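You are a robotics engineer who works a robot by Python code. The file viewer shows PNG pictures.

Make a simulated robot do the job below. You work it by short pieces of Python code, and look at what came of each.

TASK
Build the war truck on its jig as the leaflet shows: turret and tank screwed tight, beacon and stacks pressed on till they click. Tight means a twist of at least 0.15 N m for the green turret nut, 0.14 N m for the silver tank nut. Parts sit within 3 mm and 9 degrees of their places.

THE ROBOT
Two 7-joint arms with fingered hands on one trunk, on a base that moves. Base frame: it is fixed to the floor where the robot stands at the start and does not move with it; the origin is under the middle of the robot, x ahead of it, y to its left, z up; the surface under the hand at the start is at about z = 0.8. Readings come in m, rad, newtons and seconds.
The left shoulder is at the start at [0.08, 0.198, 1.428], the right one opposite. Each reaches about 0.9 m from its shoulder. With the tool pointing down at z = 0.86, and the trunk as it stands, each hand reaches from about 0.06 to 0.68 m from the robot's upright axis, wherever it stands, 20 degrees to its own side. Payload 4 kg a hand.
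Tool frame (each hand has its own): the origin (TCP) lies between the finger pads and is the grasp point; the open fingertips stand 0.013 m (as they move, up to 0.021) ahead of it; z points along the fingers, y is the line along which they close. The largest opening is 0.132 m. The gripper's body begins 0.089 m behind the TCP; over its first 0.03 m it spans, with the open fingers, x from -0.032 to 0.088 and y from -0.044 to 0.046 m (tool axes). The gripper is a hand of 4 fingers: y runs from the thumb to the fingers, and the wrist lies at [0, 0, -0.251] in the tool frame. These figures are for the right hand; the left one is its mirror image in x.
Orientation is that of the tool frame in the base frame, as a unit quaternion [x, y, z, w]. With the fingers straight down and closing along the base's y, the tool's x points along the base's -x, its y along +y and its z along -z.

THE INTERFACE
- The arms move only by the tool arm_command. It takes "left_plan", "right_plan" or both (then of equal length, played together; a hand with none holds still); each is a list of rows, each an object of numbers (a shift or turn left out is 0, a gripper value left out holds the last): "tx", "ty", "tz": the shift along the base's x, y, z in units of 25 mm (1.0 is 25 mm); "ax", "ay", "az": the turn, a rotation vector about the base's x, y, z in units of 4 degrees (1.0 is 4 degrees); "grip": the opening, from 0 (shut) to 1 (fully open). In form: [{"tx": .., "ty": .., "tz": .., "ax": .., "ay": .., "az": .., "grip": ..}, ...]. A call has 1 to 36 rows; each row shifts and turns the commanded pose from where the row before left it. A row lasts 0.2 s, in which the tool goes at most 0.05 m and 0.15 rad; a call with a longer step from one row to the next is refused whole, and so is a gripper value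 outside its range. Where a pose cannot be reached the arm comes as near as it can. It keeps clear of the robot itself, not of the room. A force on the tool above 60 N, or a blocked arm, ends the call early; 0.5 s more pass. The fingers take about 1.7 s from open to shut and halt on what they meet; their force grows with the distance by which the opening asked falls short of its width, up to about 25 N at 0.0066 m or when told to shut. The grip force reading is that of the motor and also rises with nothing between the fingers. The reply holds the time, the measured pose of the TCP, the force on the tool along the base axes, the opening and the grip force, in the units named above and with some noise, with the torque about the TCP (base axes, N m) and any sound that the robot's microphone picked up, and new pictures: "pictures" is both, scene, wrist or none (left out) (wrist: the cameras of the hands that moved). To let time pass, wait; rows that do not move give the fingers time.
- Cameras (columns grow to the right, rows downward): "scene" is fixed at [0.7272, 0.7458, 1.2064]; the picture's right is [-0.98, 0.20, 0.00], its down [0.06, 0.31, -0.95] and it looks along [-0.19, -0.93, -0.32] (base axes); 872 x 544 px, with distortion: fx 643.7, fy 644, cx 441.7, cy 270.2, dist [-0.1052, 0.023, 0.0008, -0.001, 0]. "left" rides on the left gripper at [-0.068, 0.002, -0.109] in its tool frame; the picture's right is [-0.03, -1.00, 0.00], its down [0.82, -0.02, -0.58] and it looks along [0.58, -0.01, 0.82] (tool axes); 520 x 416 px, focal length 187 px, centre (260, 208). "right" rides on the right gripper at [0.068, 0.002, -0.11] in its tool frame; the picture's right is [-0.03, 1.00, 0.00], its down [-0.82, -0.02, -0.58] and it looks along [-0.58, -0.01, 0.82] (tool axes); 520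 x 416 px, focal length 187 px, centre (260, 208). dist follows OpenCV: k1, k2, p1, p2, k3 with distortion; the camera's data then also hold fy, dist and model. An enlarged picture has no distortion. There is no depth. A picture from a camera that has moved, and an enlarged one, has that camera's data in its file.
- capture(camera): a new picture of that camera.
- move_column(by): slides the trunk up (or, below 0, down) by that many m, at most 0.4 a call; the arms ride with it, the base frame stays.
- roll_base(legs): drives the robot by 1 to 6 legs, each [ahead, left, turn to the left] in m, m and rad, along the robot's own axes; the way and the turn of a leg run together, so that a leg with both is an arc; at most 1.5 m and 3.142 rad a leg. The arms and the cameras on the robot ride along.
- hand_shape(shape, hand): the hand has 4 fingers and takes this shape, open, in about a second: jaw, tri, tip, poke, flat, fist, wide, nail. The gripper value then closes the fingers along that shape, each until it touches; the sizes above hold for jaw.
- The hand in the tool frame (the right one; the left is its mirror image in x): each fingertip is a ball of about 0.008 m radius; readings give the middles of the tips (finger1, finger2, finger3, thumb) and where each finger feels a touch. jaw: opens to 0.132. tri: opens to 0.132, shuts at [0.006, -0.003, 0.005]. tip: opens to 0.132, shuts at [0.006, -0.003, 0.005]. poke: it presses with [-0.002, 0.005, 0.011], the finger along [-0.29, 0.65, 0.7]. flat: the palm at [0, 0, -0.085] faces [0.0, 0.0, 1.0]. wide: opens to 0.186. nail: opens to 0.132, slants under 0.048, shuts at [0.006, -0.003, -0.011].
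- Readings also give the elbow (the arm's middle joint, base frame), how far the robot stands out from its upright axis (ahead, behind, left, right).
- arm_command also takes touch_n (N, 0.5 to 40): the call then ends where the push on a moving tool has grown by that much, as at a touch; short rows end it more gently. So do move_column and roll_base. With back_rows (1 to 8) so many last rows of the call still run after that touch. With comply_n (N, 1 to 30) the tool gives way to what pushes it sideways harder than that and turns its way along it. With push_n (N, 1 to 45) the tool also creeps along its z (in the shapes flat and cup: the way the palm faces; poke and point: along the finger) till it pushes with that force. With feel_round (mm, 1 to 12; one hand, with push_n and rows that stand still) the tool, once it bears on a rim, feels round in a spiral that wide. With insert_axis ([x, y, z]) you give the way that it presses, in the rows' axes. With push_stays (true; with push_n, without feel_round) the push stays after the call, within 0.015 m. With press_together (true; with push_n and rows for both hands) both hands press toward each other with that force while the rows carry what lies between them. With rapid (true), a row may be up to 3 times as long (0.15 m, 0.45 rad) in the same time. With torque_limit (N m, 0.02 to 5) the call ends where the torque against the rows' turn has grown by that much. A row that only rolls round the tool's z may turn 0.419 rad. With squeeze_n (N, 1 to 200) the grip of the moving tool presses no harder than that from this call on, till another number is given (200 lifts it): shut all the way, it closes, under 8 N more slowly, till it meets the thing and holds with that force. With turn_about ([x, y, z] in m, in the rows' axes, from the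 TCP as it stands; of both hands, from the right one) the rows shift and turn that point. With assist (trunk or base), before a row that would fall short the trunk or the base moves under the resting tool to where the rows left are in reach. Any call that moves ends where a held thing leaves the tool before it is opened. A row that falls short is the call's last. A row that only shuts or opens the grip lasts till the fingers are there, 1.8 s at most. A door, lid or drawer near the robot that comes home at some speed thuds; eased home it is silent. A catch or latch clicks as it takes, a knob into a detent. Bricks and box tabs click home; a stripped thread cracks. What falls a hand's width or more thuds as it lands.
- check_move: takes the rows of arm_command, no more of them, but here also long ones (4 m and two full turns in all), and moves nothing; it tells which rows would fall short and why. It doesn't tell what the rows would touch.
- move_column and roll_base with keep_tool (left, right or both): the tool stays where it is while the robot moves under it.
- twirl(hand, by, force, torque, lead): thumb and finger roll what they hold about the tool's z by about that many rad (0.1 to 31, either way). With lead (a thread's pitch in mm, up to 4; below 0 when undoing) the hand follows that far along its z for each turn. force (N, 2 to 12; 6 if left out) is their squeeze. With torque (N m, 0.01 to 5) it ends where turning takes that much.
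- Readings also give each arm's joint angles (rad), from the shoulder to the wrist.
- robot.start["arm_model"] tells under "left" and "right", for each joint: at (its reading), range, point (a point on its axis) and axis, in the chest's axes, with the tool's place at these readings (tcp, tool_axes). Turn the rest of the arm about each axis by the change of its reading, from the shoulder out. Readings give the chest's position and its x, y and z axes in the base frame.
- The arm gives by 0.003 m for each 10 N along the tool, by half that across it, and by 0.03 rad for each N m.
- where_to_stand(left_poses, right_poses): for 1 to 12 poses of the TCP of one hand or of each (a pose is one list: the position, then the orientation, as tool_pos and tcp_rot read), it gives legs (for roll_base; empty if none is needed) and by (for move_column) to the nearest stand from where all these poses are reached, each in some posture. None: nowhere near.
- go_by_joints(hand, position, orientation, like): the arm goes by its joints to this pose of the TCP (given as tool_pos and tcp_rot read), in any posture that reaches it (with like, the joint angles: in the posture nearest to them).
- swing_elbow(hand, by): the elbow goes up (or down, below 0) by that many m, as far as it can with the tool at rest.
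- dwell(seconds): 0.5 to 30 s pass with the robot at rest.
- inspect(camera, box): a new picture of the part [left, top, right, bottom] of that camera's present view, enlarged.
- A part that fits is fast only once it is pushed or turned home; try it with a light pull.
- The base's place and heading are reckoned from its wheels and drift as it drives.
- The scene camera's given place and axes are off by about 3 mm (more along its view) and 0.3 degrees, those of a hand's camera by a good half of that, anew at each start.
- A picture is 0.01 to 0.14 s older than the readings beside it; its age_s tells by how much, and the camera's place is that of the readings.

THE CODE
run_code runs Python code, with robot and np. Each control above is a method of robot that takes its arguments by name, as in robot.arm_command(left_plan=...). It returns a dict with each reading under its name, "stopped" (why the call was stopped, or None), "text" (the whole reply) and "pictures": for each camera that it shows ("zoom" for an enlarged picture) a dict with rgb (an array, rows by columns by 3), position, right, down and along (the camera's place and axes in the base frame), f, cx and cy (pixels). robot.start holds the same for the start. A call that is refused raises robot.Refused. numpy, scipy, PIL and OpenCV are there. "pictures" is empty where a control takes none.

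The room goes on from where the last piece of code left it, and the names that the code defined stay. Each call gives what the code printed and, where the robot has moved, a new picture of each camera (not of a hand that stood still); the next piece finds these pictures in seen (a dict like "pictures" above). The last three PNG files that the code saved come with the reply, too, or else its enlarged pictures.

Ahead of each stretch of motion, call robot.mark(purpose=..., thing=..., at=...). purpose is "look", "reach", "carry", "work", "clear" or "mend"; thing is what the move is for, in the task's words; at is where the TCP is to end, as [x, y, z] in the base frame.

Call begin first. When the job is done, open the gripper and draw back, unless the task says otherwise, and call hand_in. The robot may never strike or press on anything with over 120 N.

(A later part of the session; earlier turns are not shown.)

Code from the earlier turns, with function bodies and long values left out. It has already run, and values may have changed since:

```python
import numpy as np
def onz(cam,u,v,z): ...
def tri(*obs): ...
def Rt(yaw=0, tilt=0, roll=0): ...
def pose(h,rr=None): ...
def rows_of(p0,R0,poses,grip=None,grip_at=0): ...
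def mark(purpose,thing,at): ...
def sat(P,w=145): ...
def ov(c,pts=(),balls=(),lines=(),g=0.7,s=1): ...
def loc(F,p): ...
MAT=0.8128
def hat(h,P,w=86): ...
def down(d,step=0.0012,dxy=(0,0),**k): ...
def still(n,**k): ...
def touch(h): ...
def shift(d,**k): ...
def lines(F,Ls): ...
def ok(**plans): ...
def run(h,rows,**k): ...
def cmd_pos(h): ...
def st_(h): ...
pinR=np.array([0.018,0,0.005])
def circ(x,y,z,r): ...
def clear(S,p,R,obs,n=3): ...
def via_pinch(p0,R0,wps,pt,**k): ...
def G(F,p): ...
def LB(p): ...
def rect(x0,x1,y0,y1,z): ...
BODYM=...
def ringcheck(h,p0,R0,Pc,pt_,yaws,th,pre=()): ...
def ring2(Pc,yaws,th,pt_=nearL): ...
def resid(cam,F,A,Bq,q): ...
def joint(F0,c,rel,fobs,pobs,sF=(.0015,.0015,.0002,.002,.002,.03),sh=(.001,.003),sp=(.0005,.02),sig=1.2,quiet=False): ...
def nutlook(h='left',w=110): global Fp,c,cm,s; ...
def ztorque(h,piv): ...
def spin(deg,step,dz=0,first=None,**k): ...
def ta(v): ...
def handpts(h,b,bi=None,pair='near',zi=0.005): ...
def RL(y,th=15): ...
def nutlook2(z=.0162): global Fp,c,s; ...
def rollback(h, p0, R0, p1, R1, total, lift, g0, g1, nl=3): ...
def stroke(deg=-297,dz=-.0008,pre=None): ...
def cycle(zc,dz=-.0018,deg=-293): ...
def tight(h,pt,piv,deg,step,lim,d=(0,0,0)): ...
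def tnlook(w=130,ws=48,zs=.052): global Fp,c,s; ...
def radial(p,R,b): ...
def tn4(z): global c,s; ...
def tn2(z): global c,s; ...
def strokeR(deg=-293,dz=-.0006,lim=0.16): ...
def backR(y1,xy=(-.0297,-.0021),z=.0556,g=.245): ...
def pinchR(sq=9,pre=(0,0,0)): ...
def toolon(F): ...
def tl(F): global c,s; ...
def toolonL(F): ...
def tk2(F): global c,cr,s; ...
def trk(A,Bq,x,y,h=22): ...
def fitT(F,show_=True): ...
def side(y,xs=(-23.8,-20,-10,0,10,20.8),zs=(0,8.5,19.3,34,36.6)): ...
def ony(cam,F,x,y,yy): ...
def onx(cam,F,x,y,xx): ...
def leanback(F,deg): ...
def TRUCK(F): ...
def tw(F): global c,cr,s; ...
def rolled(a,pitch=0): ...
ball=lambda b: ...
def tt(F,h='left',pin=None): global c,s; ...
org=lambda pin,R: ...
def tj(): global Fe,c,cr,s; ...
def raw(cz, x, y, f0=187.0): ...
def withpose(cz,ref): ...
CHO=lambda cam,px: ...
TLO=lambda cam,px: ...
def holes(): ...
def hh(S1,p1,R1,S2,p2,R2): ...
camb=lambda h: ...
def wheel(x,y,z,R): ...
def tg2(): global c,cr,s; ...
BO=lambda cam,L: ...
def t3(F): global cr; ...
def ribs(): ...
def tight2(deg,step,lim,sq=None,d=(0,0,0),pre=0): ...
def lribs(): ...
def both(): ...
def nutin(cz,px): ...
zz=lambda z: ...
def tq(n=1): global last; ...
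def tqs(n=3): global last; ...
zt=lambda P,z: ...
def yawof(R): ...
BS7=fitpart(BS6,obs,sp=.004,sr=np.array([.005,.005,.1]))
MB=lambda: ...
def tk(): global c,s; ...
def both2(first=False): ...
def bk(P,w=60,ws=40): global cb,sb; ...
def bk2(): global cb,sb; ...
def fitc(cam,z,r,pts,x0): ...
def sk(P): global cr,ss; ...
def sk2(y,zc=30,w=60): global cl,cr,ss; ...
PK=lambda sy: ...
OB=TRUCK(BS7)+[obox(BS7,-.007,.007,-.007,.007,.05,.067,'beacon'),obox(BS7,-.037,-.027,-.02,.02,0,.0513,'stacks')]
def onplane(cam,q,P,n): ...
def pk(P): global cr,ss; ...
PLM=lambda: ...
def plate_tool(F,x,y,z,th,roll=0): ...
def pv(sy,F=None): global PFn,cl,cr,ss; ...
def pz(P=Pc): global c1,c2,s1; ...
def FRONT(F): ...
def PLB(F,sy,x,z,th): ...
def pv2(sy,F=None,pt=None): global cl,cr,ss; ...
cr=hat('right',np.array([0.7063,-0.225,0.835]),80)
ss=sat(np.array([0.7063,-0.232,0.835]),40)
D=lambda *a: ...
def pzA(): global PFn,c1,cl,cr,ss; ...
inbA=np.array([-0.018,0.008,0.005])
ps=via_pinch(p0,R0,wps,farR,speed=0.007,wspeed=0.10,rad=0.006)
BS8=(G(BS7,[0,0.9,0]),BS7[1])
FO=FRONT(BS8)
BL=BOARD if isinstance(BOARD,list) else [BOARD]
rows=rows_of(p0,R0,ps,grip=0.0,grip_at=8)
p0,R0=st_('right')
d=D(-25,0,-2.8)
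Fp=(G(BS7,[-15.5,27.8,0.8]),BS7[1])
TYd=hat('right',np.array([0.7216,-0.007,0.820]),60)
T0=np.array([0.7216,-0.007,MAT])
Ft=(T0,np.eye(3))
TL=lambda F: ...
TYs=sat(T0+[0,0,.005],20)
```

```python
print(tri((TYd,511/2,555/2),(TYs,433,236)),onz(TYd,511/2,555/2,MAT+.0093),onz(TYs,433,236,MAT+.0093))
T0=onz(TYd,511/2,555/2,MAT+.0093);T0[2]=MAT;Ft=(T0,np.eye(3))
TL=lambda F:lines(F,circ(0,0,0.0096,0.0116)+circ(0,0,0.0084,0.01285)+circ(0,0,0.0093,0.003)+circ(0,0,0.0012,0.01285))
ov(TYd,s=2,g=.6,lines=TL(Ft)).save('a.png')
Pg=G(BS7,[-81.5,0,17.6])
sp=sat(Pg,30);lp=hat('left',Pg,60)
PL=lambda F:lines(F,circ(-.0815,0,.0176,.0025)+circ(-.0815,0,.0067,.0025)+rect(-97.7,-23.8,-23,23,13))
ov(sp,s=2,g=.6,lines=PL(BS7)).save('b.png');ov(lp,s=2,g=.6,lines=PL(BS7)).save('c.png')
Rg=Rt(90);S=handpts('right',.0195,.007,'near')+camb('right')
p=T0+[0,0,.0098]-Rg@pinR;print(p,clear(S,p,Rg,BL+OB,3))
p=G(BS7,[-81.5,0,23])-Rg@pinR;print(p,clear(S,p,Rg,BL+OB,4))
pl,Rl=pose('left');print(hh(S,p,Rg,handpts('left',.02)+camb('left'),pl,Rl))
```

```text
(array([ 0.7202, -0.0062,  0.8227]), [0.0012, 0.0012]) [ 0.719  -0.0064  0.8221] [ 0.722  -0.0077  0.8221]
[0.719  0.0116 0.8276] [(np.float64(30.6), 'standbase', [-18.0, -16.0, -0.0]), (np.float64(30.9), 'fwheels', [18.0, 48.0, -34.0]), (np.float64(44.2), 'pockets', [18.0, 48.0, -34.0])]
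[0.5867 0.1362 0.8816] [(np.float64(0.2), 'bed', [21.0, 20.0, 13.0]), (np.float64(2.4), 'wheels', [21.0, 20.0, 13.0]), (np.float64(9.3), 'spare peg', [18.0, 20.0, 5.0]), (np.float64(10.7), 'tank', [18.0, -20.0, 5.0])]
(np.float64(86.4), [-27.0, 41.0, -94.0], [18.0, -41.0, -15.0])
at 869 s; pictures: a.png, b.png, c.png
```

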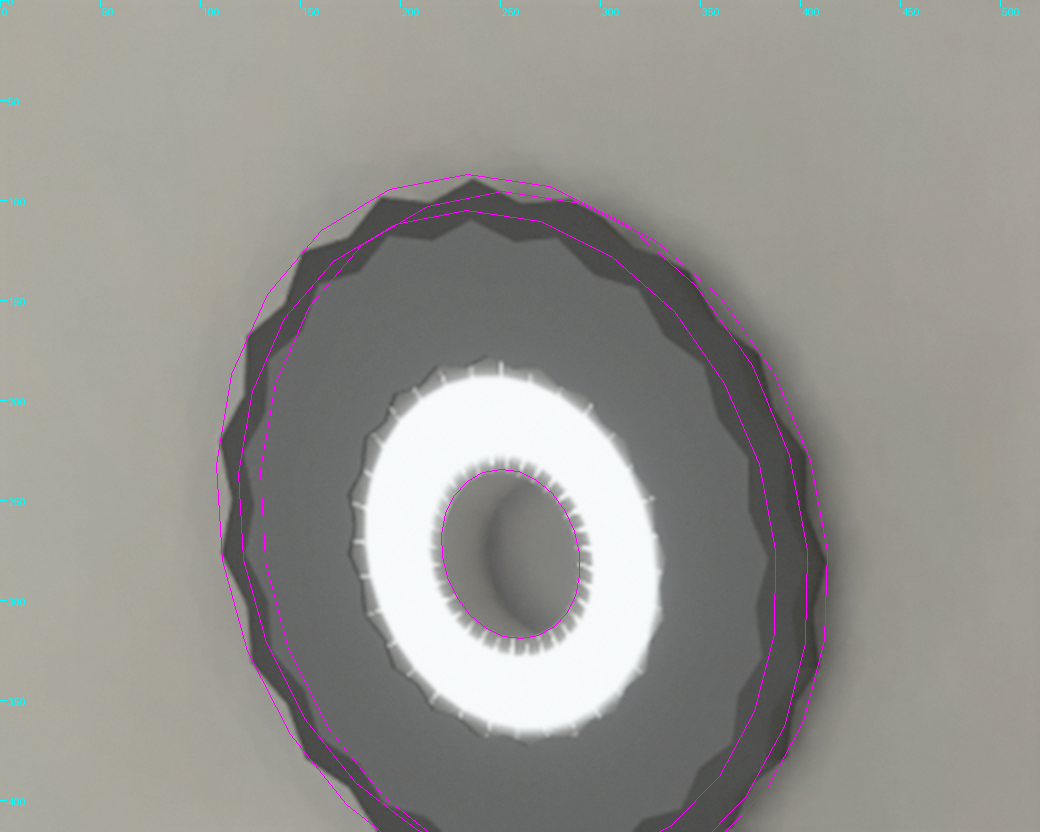

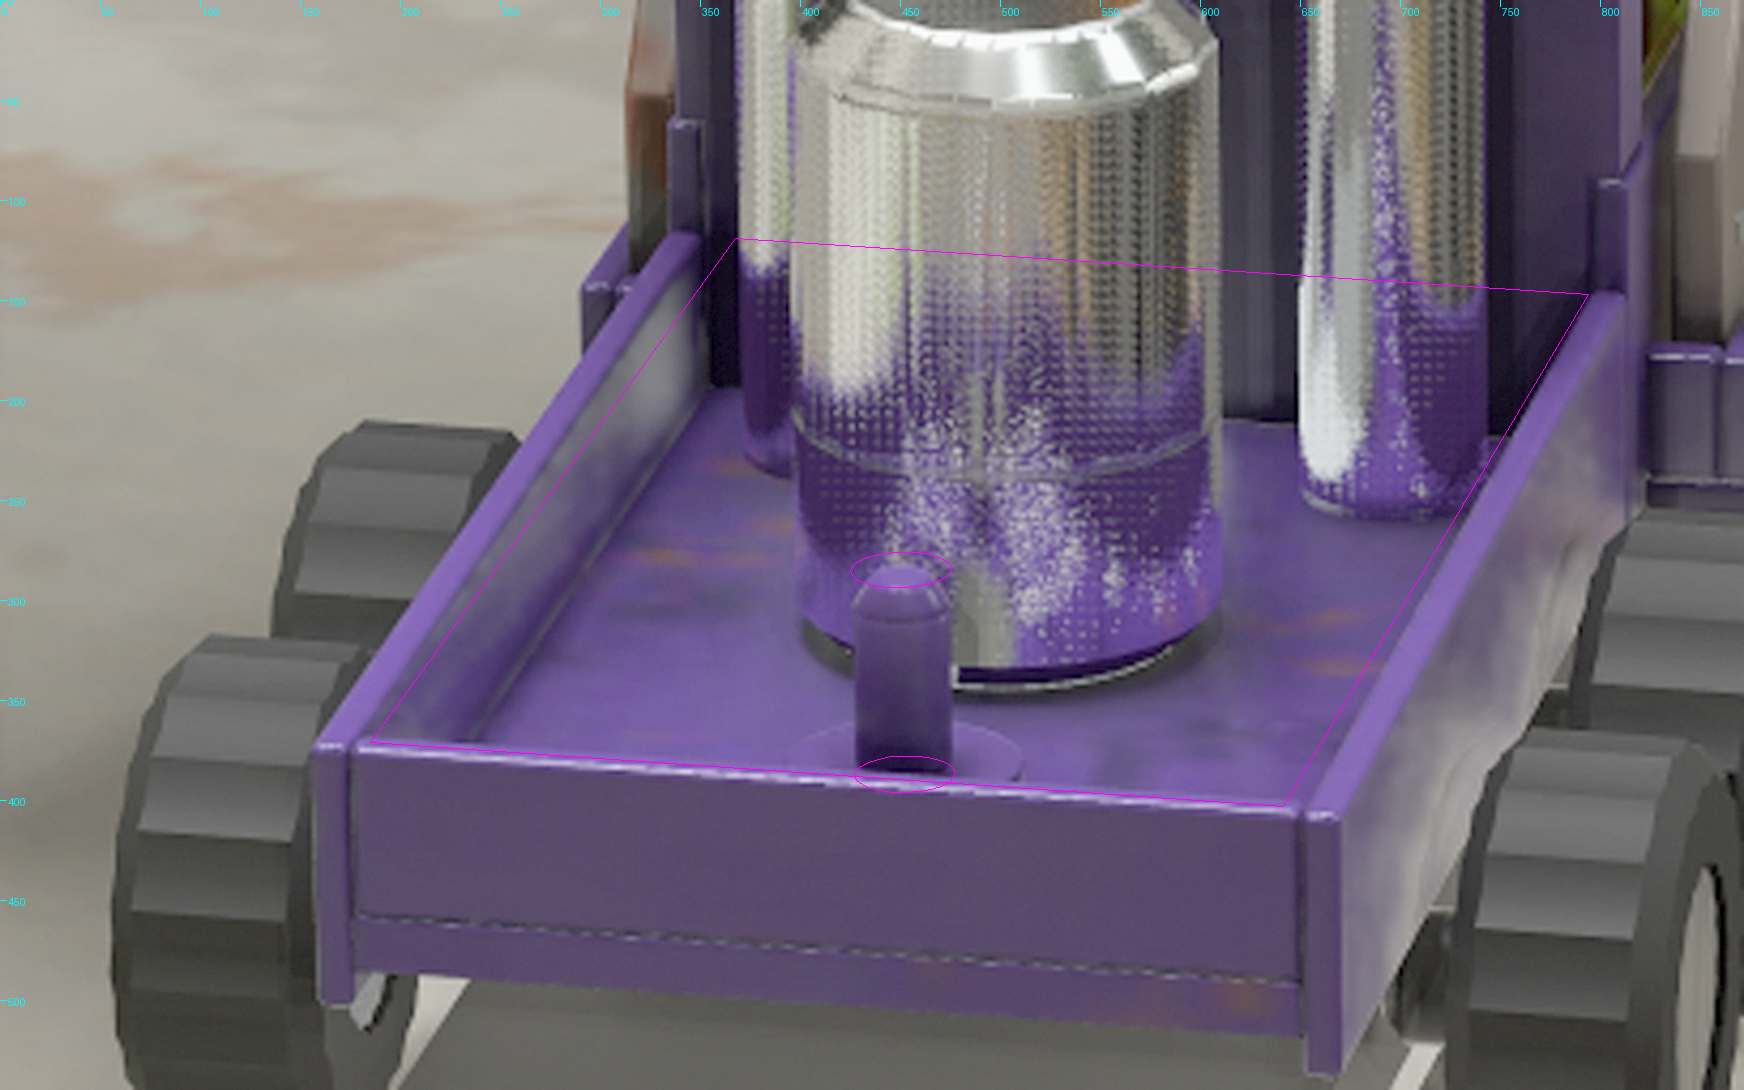

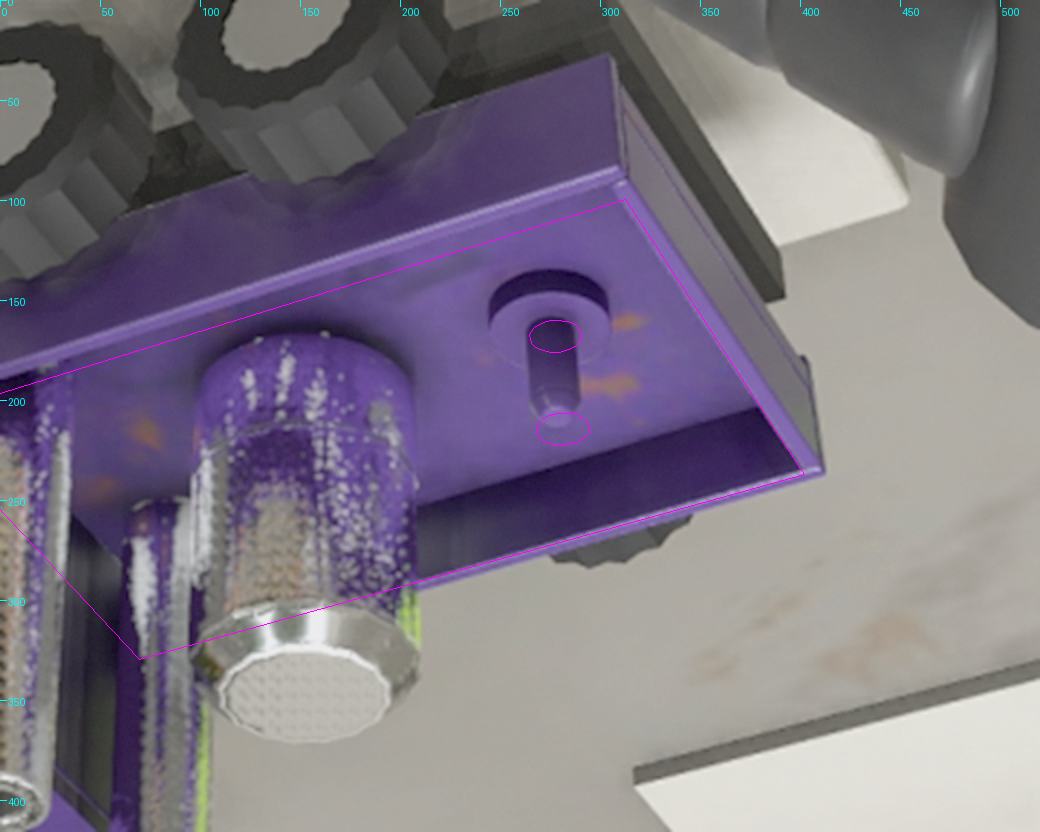

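```python
p0,R0=st_('right');pb=p0+R0@pinR
Rg=Rt(90);T0=np.array([0.7198,-0.0064,MAT])
wps=[(pb+D(6,14,6),R0),(T0+np.array([-0.012,-0.004,0.058]),Rt(115)),(T0+np.array([0,0,0.028]),Rg)]
ps=via_pinch(p0,R0,wps,pinR,speed=0.012,wspeed=0.12,rad=0.02)
OB2=OB+PLB(BS8,1,-16,0.8,0)
for i,(p,R) in enumerate(ps): print(i,(p+R@pinR).round(4),clear(handpts('right',.008 if i<3 else .026)+camb('right'),p,R,FO+OB2+BL,1))
rows=rows_of(p0,R0,ps,grip=0.034/0.132,grip_at=3)
print(ok(right_plan=rows))
```

```text
0 [ 0.6584 -0.0076  0.8808] [(np.float64(3.2), 'sides', [-21.0, 14.0, 11.0])]
1 [ 0.6658 -0.0105  0.8836] [(np.float64(9.2), 'fwheels', [-21.0, 9.0, 13.0])]
2 [ 0.6771 -0.0119  0.8825] [(np.float64(12.5), 'fwheels', [-21.0, 14.0, 11.0])]
3 [ 0.6843 -0.0116  0.8798] [(np.float64(8.4), 'fwheels', [-21.0, 32.0, 11.0])]
4 [ 0.6914 -0.0112  0.8771] [(np.float64(12.1), 'fwheels', [-21.0, 32.0, 11.0])]
5 [ 0.6986 -0.0108  0.8738] [(np.float64(15.0), 'fwheels', [-18.0, 43.0, -6.0])]
6 [ 0.7046 -0.0102  0.8693] [(np.float64(16.8), 'fwheels', [-18.0, 43.0, -6.0])]
7 [ 0.7096 -0.0094  0.8637] [(np.float64(21.2), 'fwheels', [-18.0, 45.0, -11.0])]
8 [ 0.7133 -0.0085  0.8569] [(np.float64(26.1), 'fwheels', [-18.0, 49.0, -20.0])]
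9 [ 0.7165 -0.0075  0.849 ] [(np.float64(29.1), 'fwheels', [18.0, 53.0, -29.0])]
10 [ 0.7188 -0.0067  0.8432] [(np.float64(28.3), 'fwheels', [18.0, 55.0, -34.0])]
11 [ 0.7198 -0.0064  0.8408] [(np.float64(28.2), 'fwheels', [18.0, 55.0, -34.0])]
True
at 869 s; pictures: scene
```

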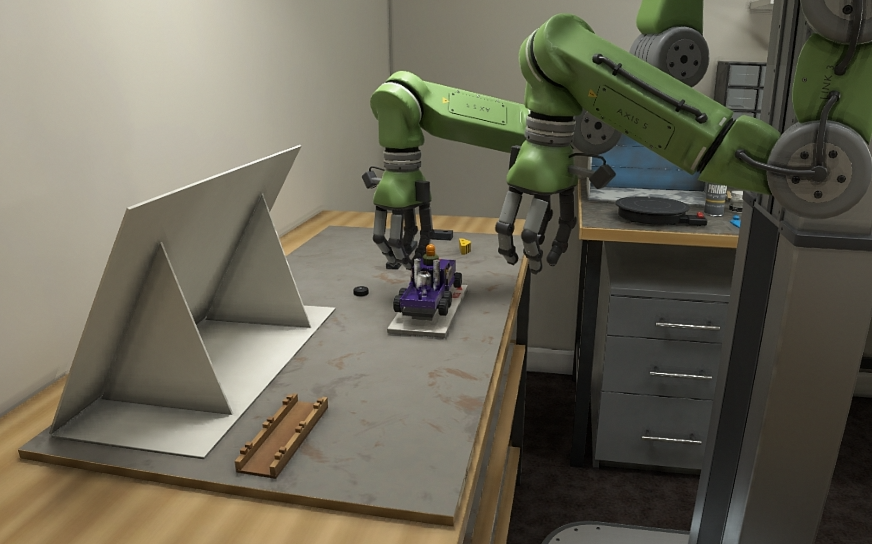

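```python
mark('reach','spare tyre',T0+[0,0,.0098]-Rg@pinR)
run('right',rows+still(1))
touch('right')
def tyv():
    global cr,ss
    cr=hat('right',T0+[0,0,.008],110);ss=sat(T0+[0,0.005,.015],50)
    ov(cr,s=2,g=.7,lines=TL((T0,np.eye(3))),pts=[cr['tp']+cr['tR']@pinR]).save('a.png');ov(ss,s=2,g=.6,lines=TL((T0,np.eye(3)))).save('b.png')
    print(cr['tp']+cr['tR']@pinR,cmd_pos('right')+cr['tR']@pinR)
tyv()
c1=hat('right',G(BS7,[5,27,12]),80);ov(c1,s=2,g=.6,lines=lines(Fp,PLM())).save('c.png')
```

```text
t 871.3 stopped: None
right [0.7197 0.0127 0.8477] yaw,pitch,roll [90.4  0.3 -0.3] F [ 0.1 -0.1  0. ] M [ 0.03 -0.01  0.01] w 0.0342 gf 0.0 q [-0.34  0.37  0.38  0.88  2.47  2.   -0.32]
["right joints allow a turn about the tool's z of: [3.316, -2.793]"]
[[0.0179, 0.0254, 0.0052], [-0.0174, 0.0254, 0.0053], [-0.0177, -0.0253, 0.0046], [0.0188, -0.0248, 0.0045]] []
[ 0.7198 -0.0054  0.8429] [ 0.7202 -0.006   0.8407]
at 871 s; pictures: scene, right, a.png, b.png, c.png
```

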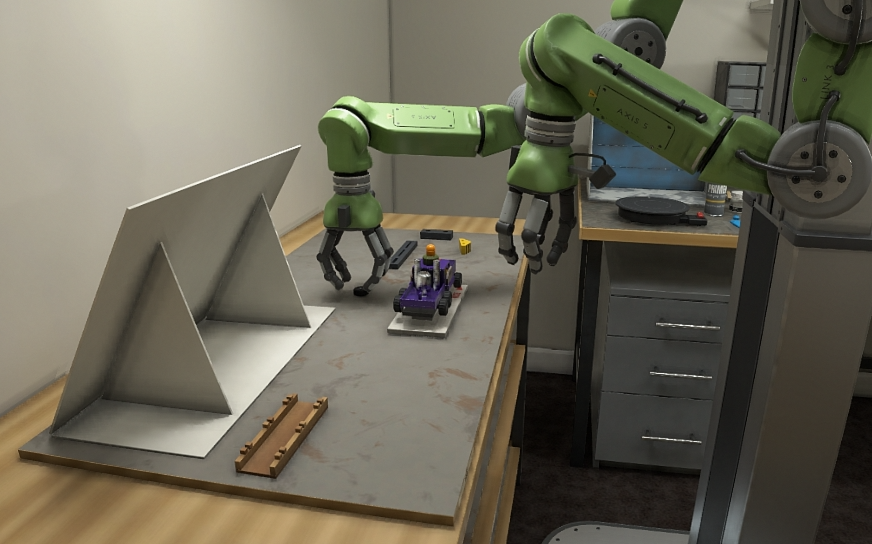

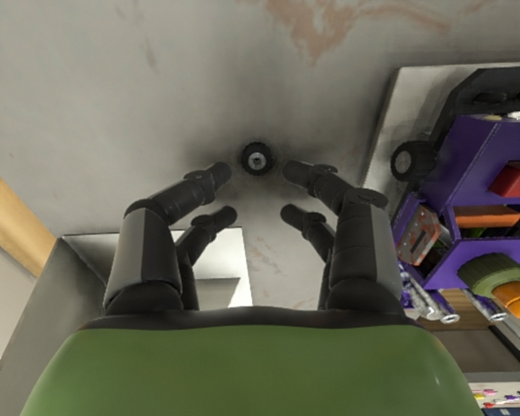

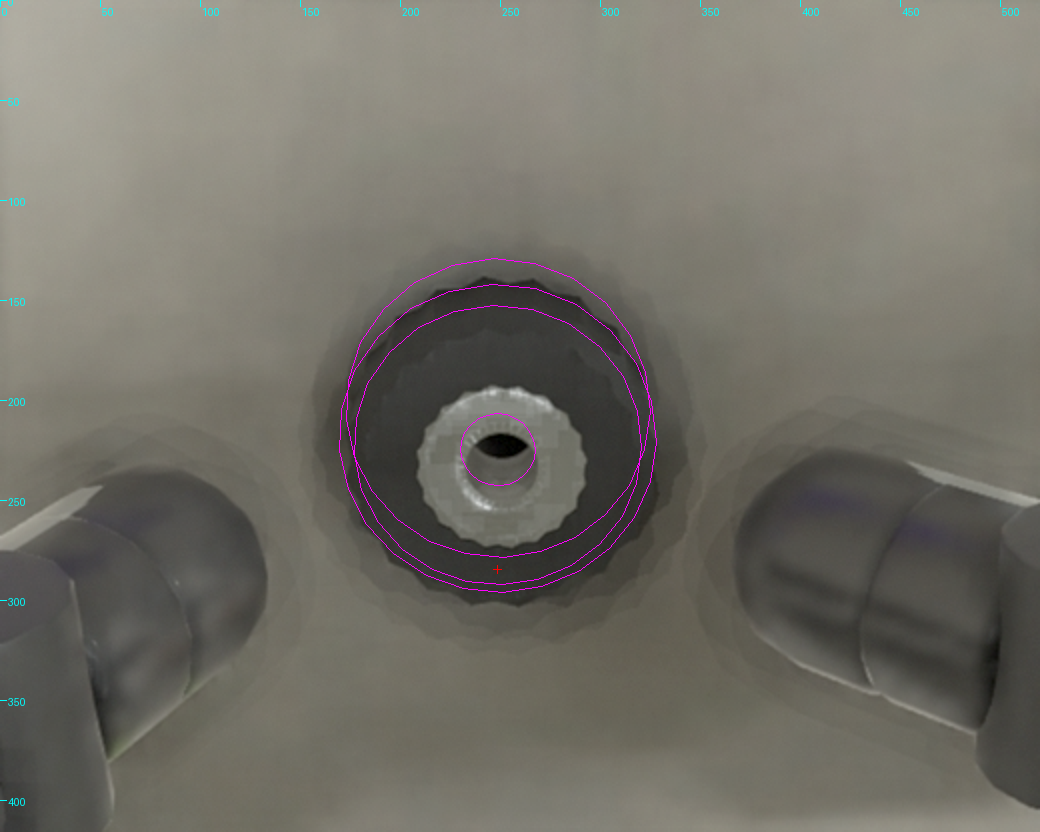

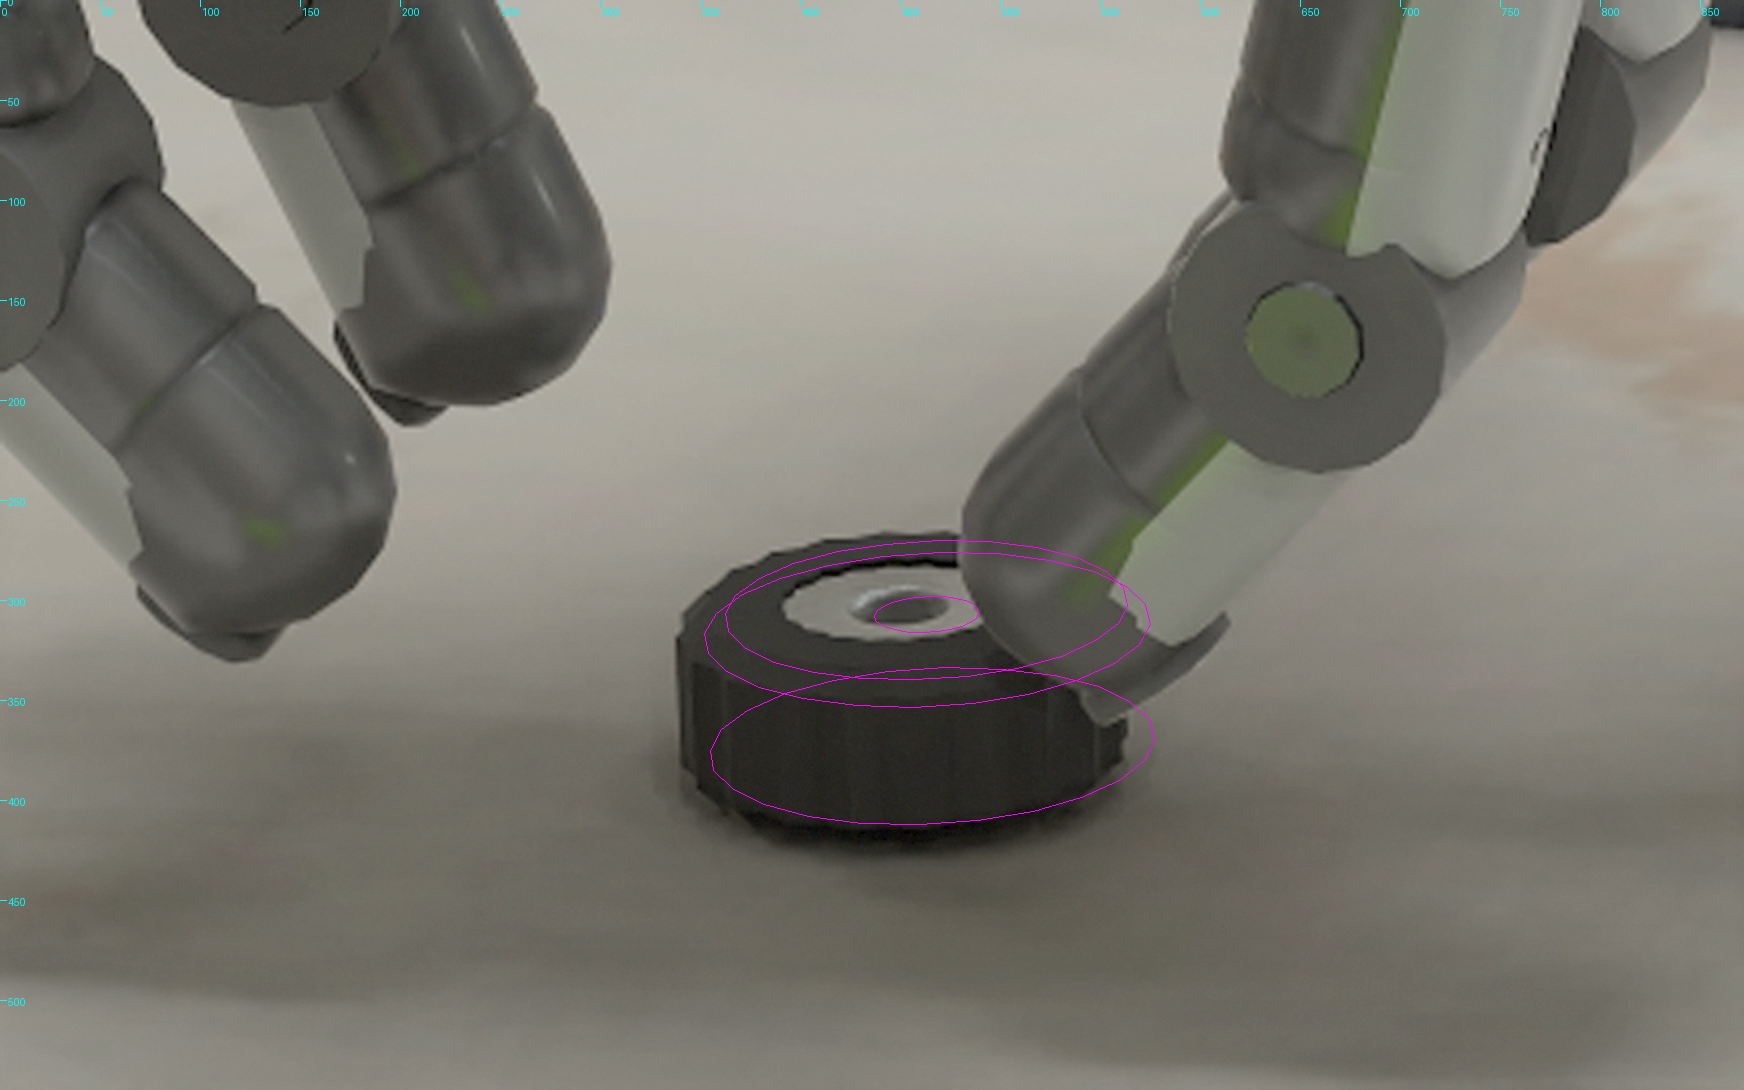

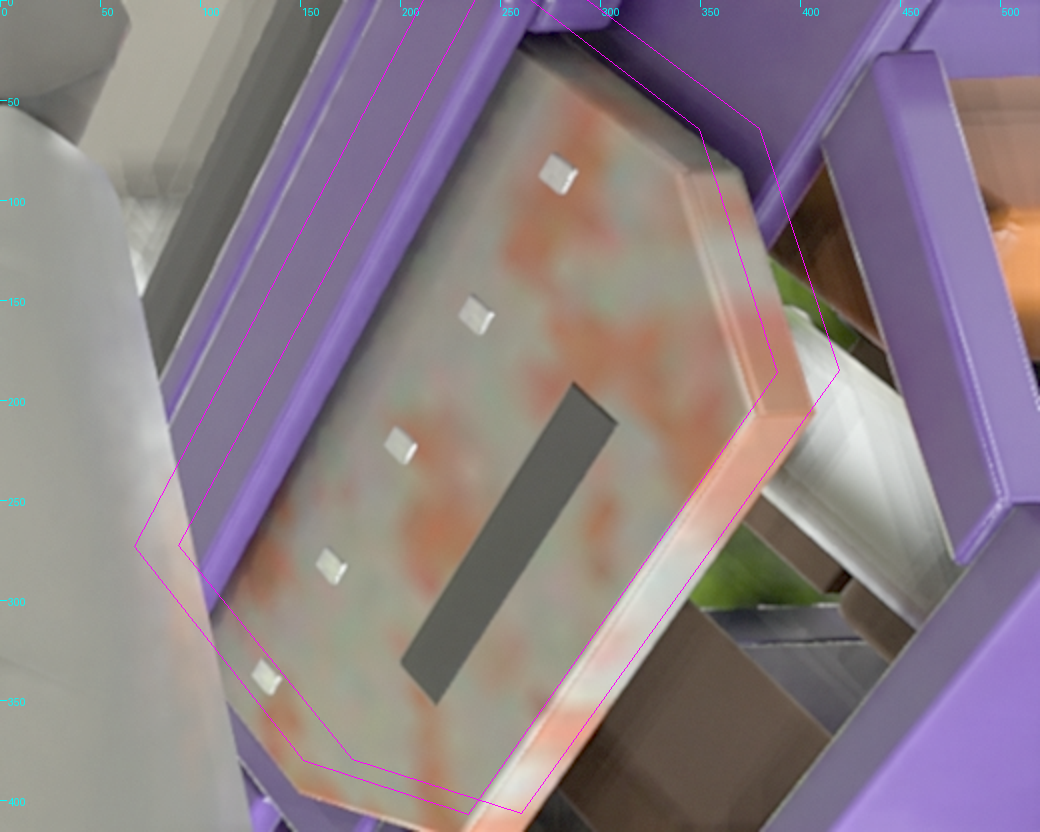

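```python
rows=[shift([0,0.0002,-0.004]),shift([0,0,-0.005]),shift([0,0,-0.004]),shift([0,0,-0.002])]+down(0.005,step=0.001)
run('right',rows+still(1),touch_n=1.5)
touch('right');tyv()
```

```text
t 873.4 stopped: None
right [0.7207 0.0118 0.8276] yaw,pitch,roll [89.7  0.4 -0.4] F [-0.1 -0.1 -0.3] M [0.02 0.02 0.01] w 0.0342 gf 0.1 q [-0.34  0.39  0.33  0.85  2.52  1.92 -0.28]
["right joints allow a turn about the tool's z of: [3.316, -2.793]"]
[[0.0179, 0.0254, 0.0052], [-0.0174, 0.0254, 0.0053], [-0.0177, -0.0253, 0.0046], [0.0188, -0.0248, 0.0045]] []
[ 0.7205 -0.0058  0.8221] [ 0.72   -0.0058  0.8207]
at 873 s; pictures: scene, right, a.png, b.png
```

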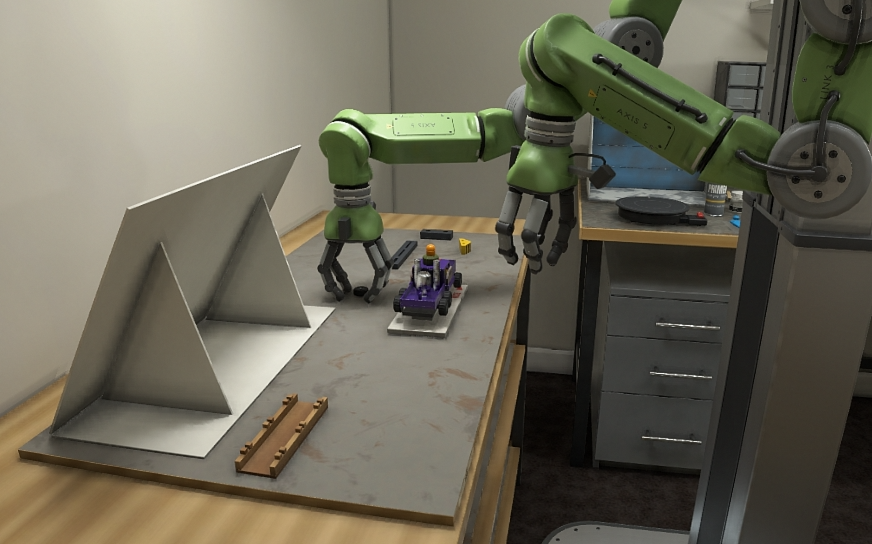

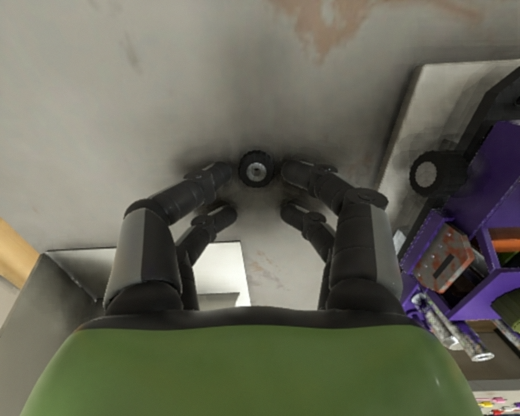

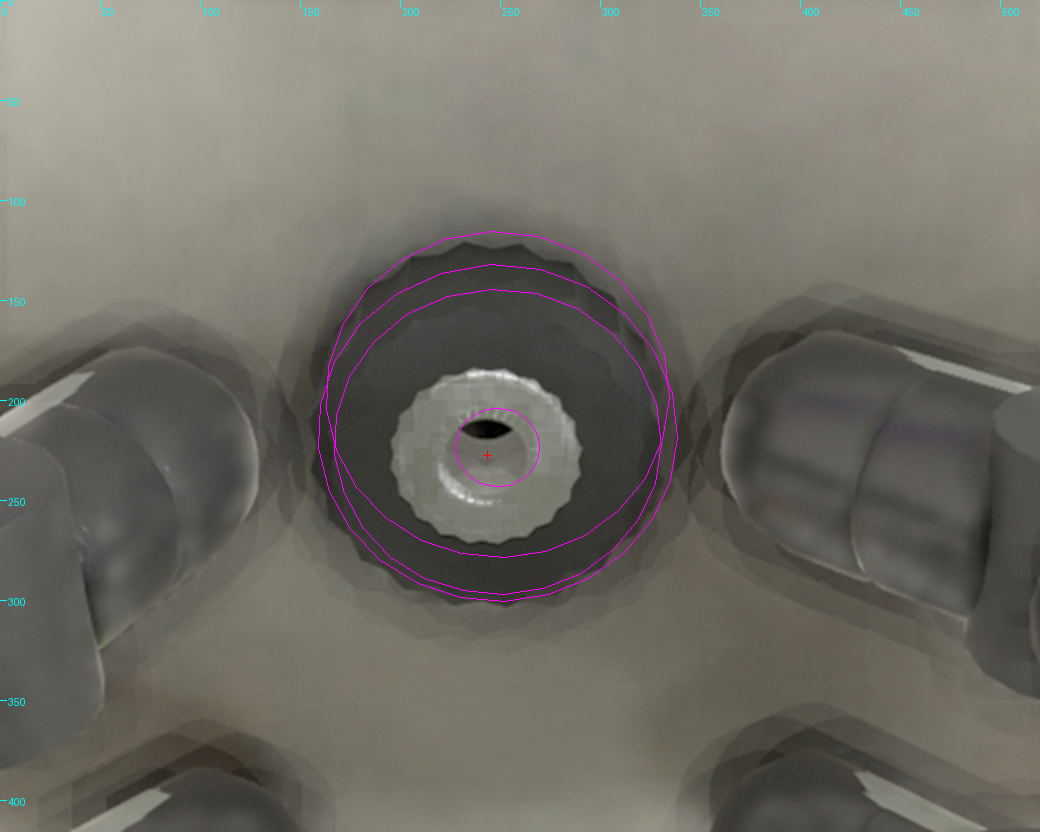

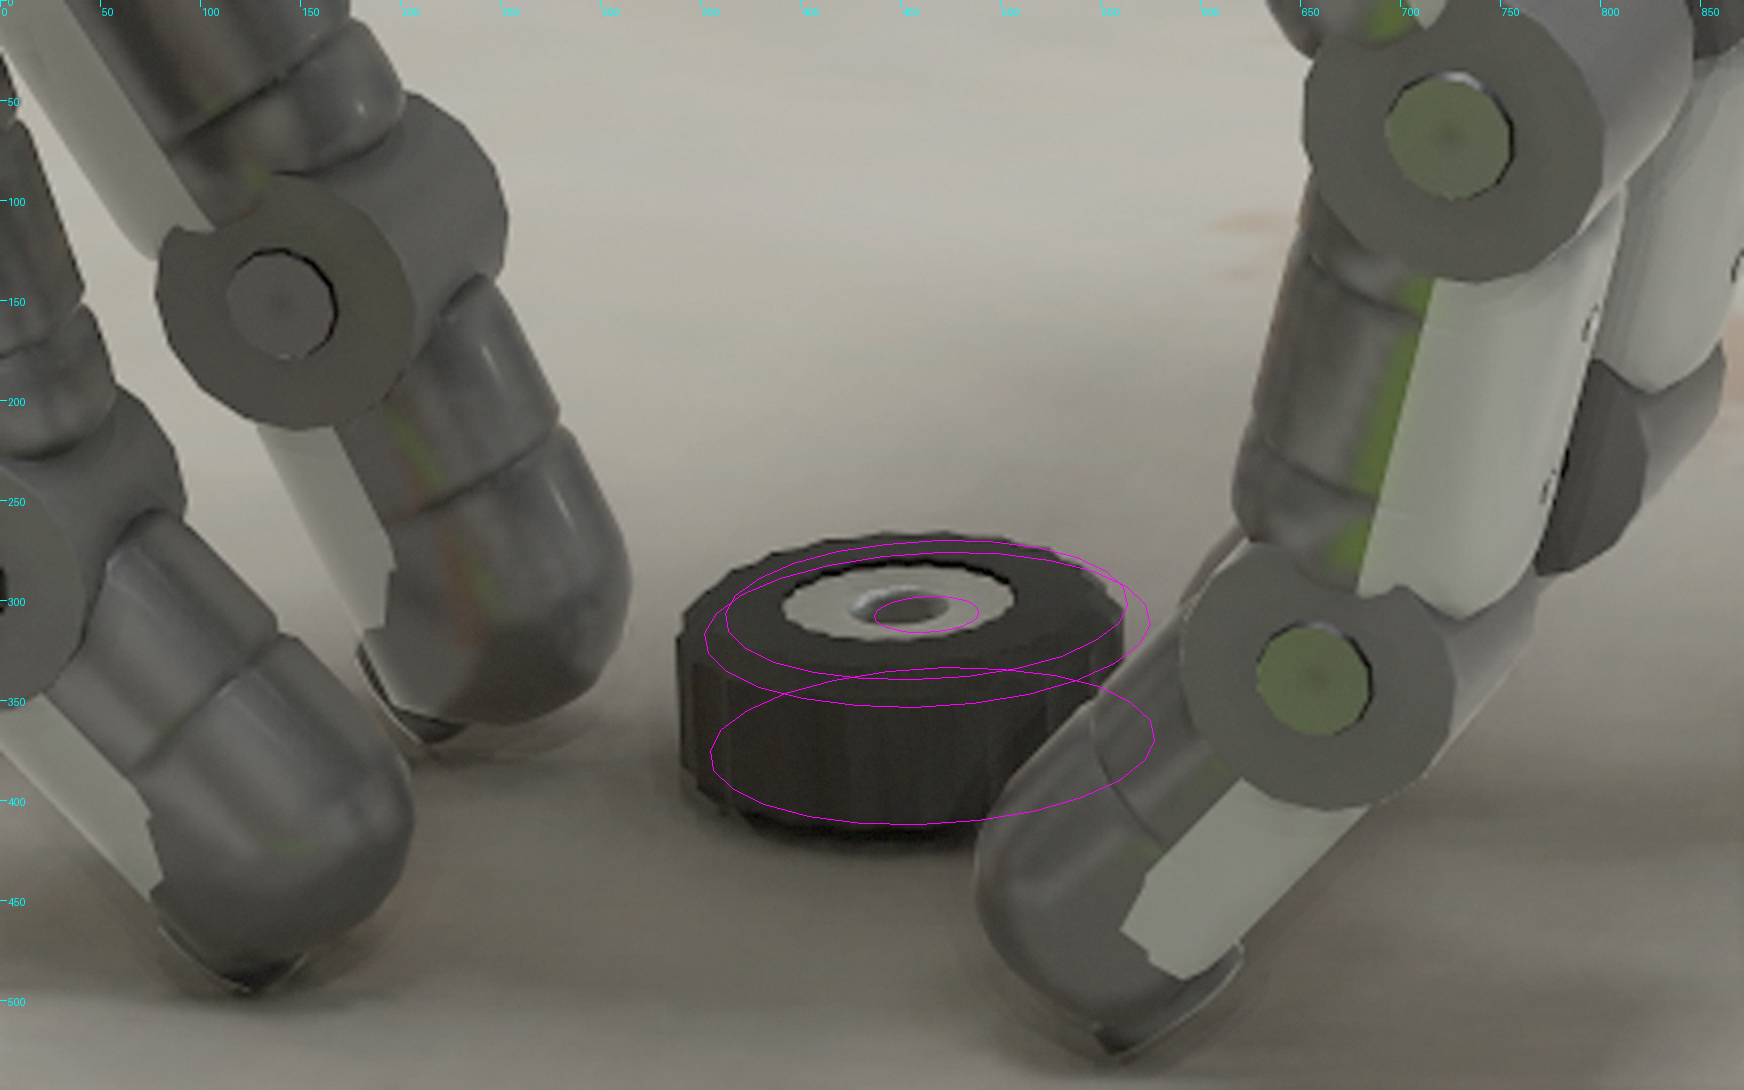

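```python
run('right',down(0.0007,step=0.001)+still(1,grip=0.0)+still(4),squeeze_n=4)
touch('right');tyv()
```

```text
t 875.4 stopped: None
right [0.7198 0.0124 0.8245] yaw,pitch,roll [89.9  0.3 -0.3] F [ 1.2 -0.1  2.2] M [-0.02 -0.01  0.  ] w 0.0153 gf 3.5 q [-0.34  0.4   0.32  0.85  2.52  1.92 -0.27]
["right joints allow a turn about the tool's z of: [3.316, -2.793]"]
[[0.0186, 0.0201, 0.0052], [-0.0174, 0.0074, 0.005], [-0.0178, -0.0062, 0.0035], [0.0193, -0.0174, 0.0048]] ['right_touch: [[0.0172, 0.0138, 0.0047], -, -, [0.0175, -0.0142, 0.0071]]']
[ 0.7205 -0.0053  0.8205] [ 0.7201 -0.0056  0.82  ]
at 875 s; pictures: scene, right, a.png, b.png
```

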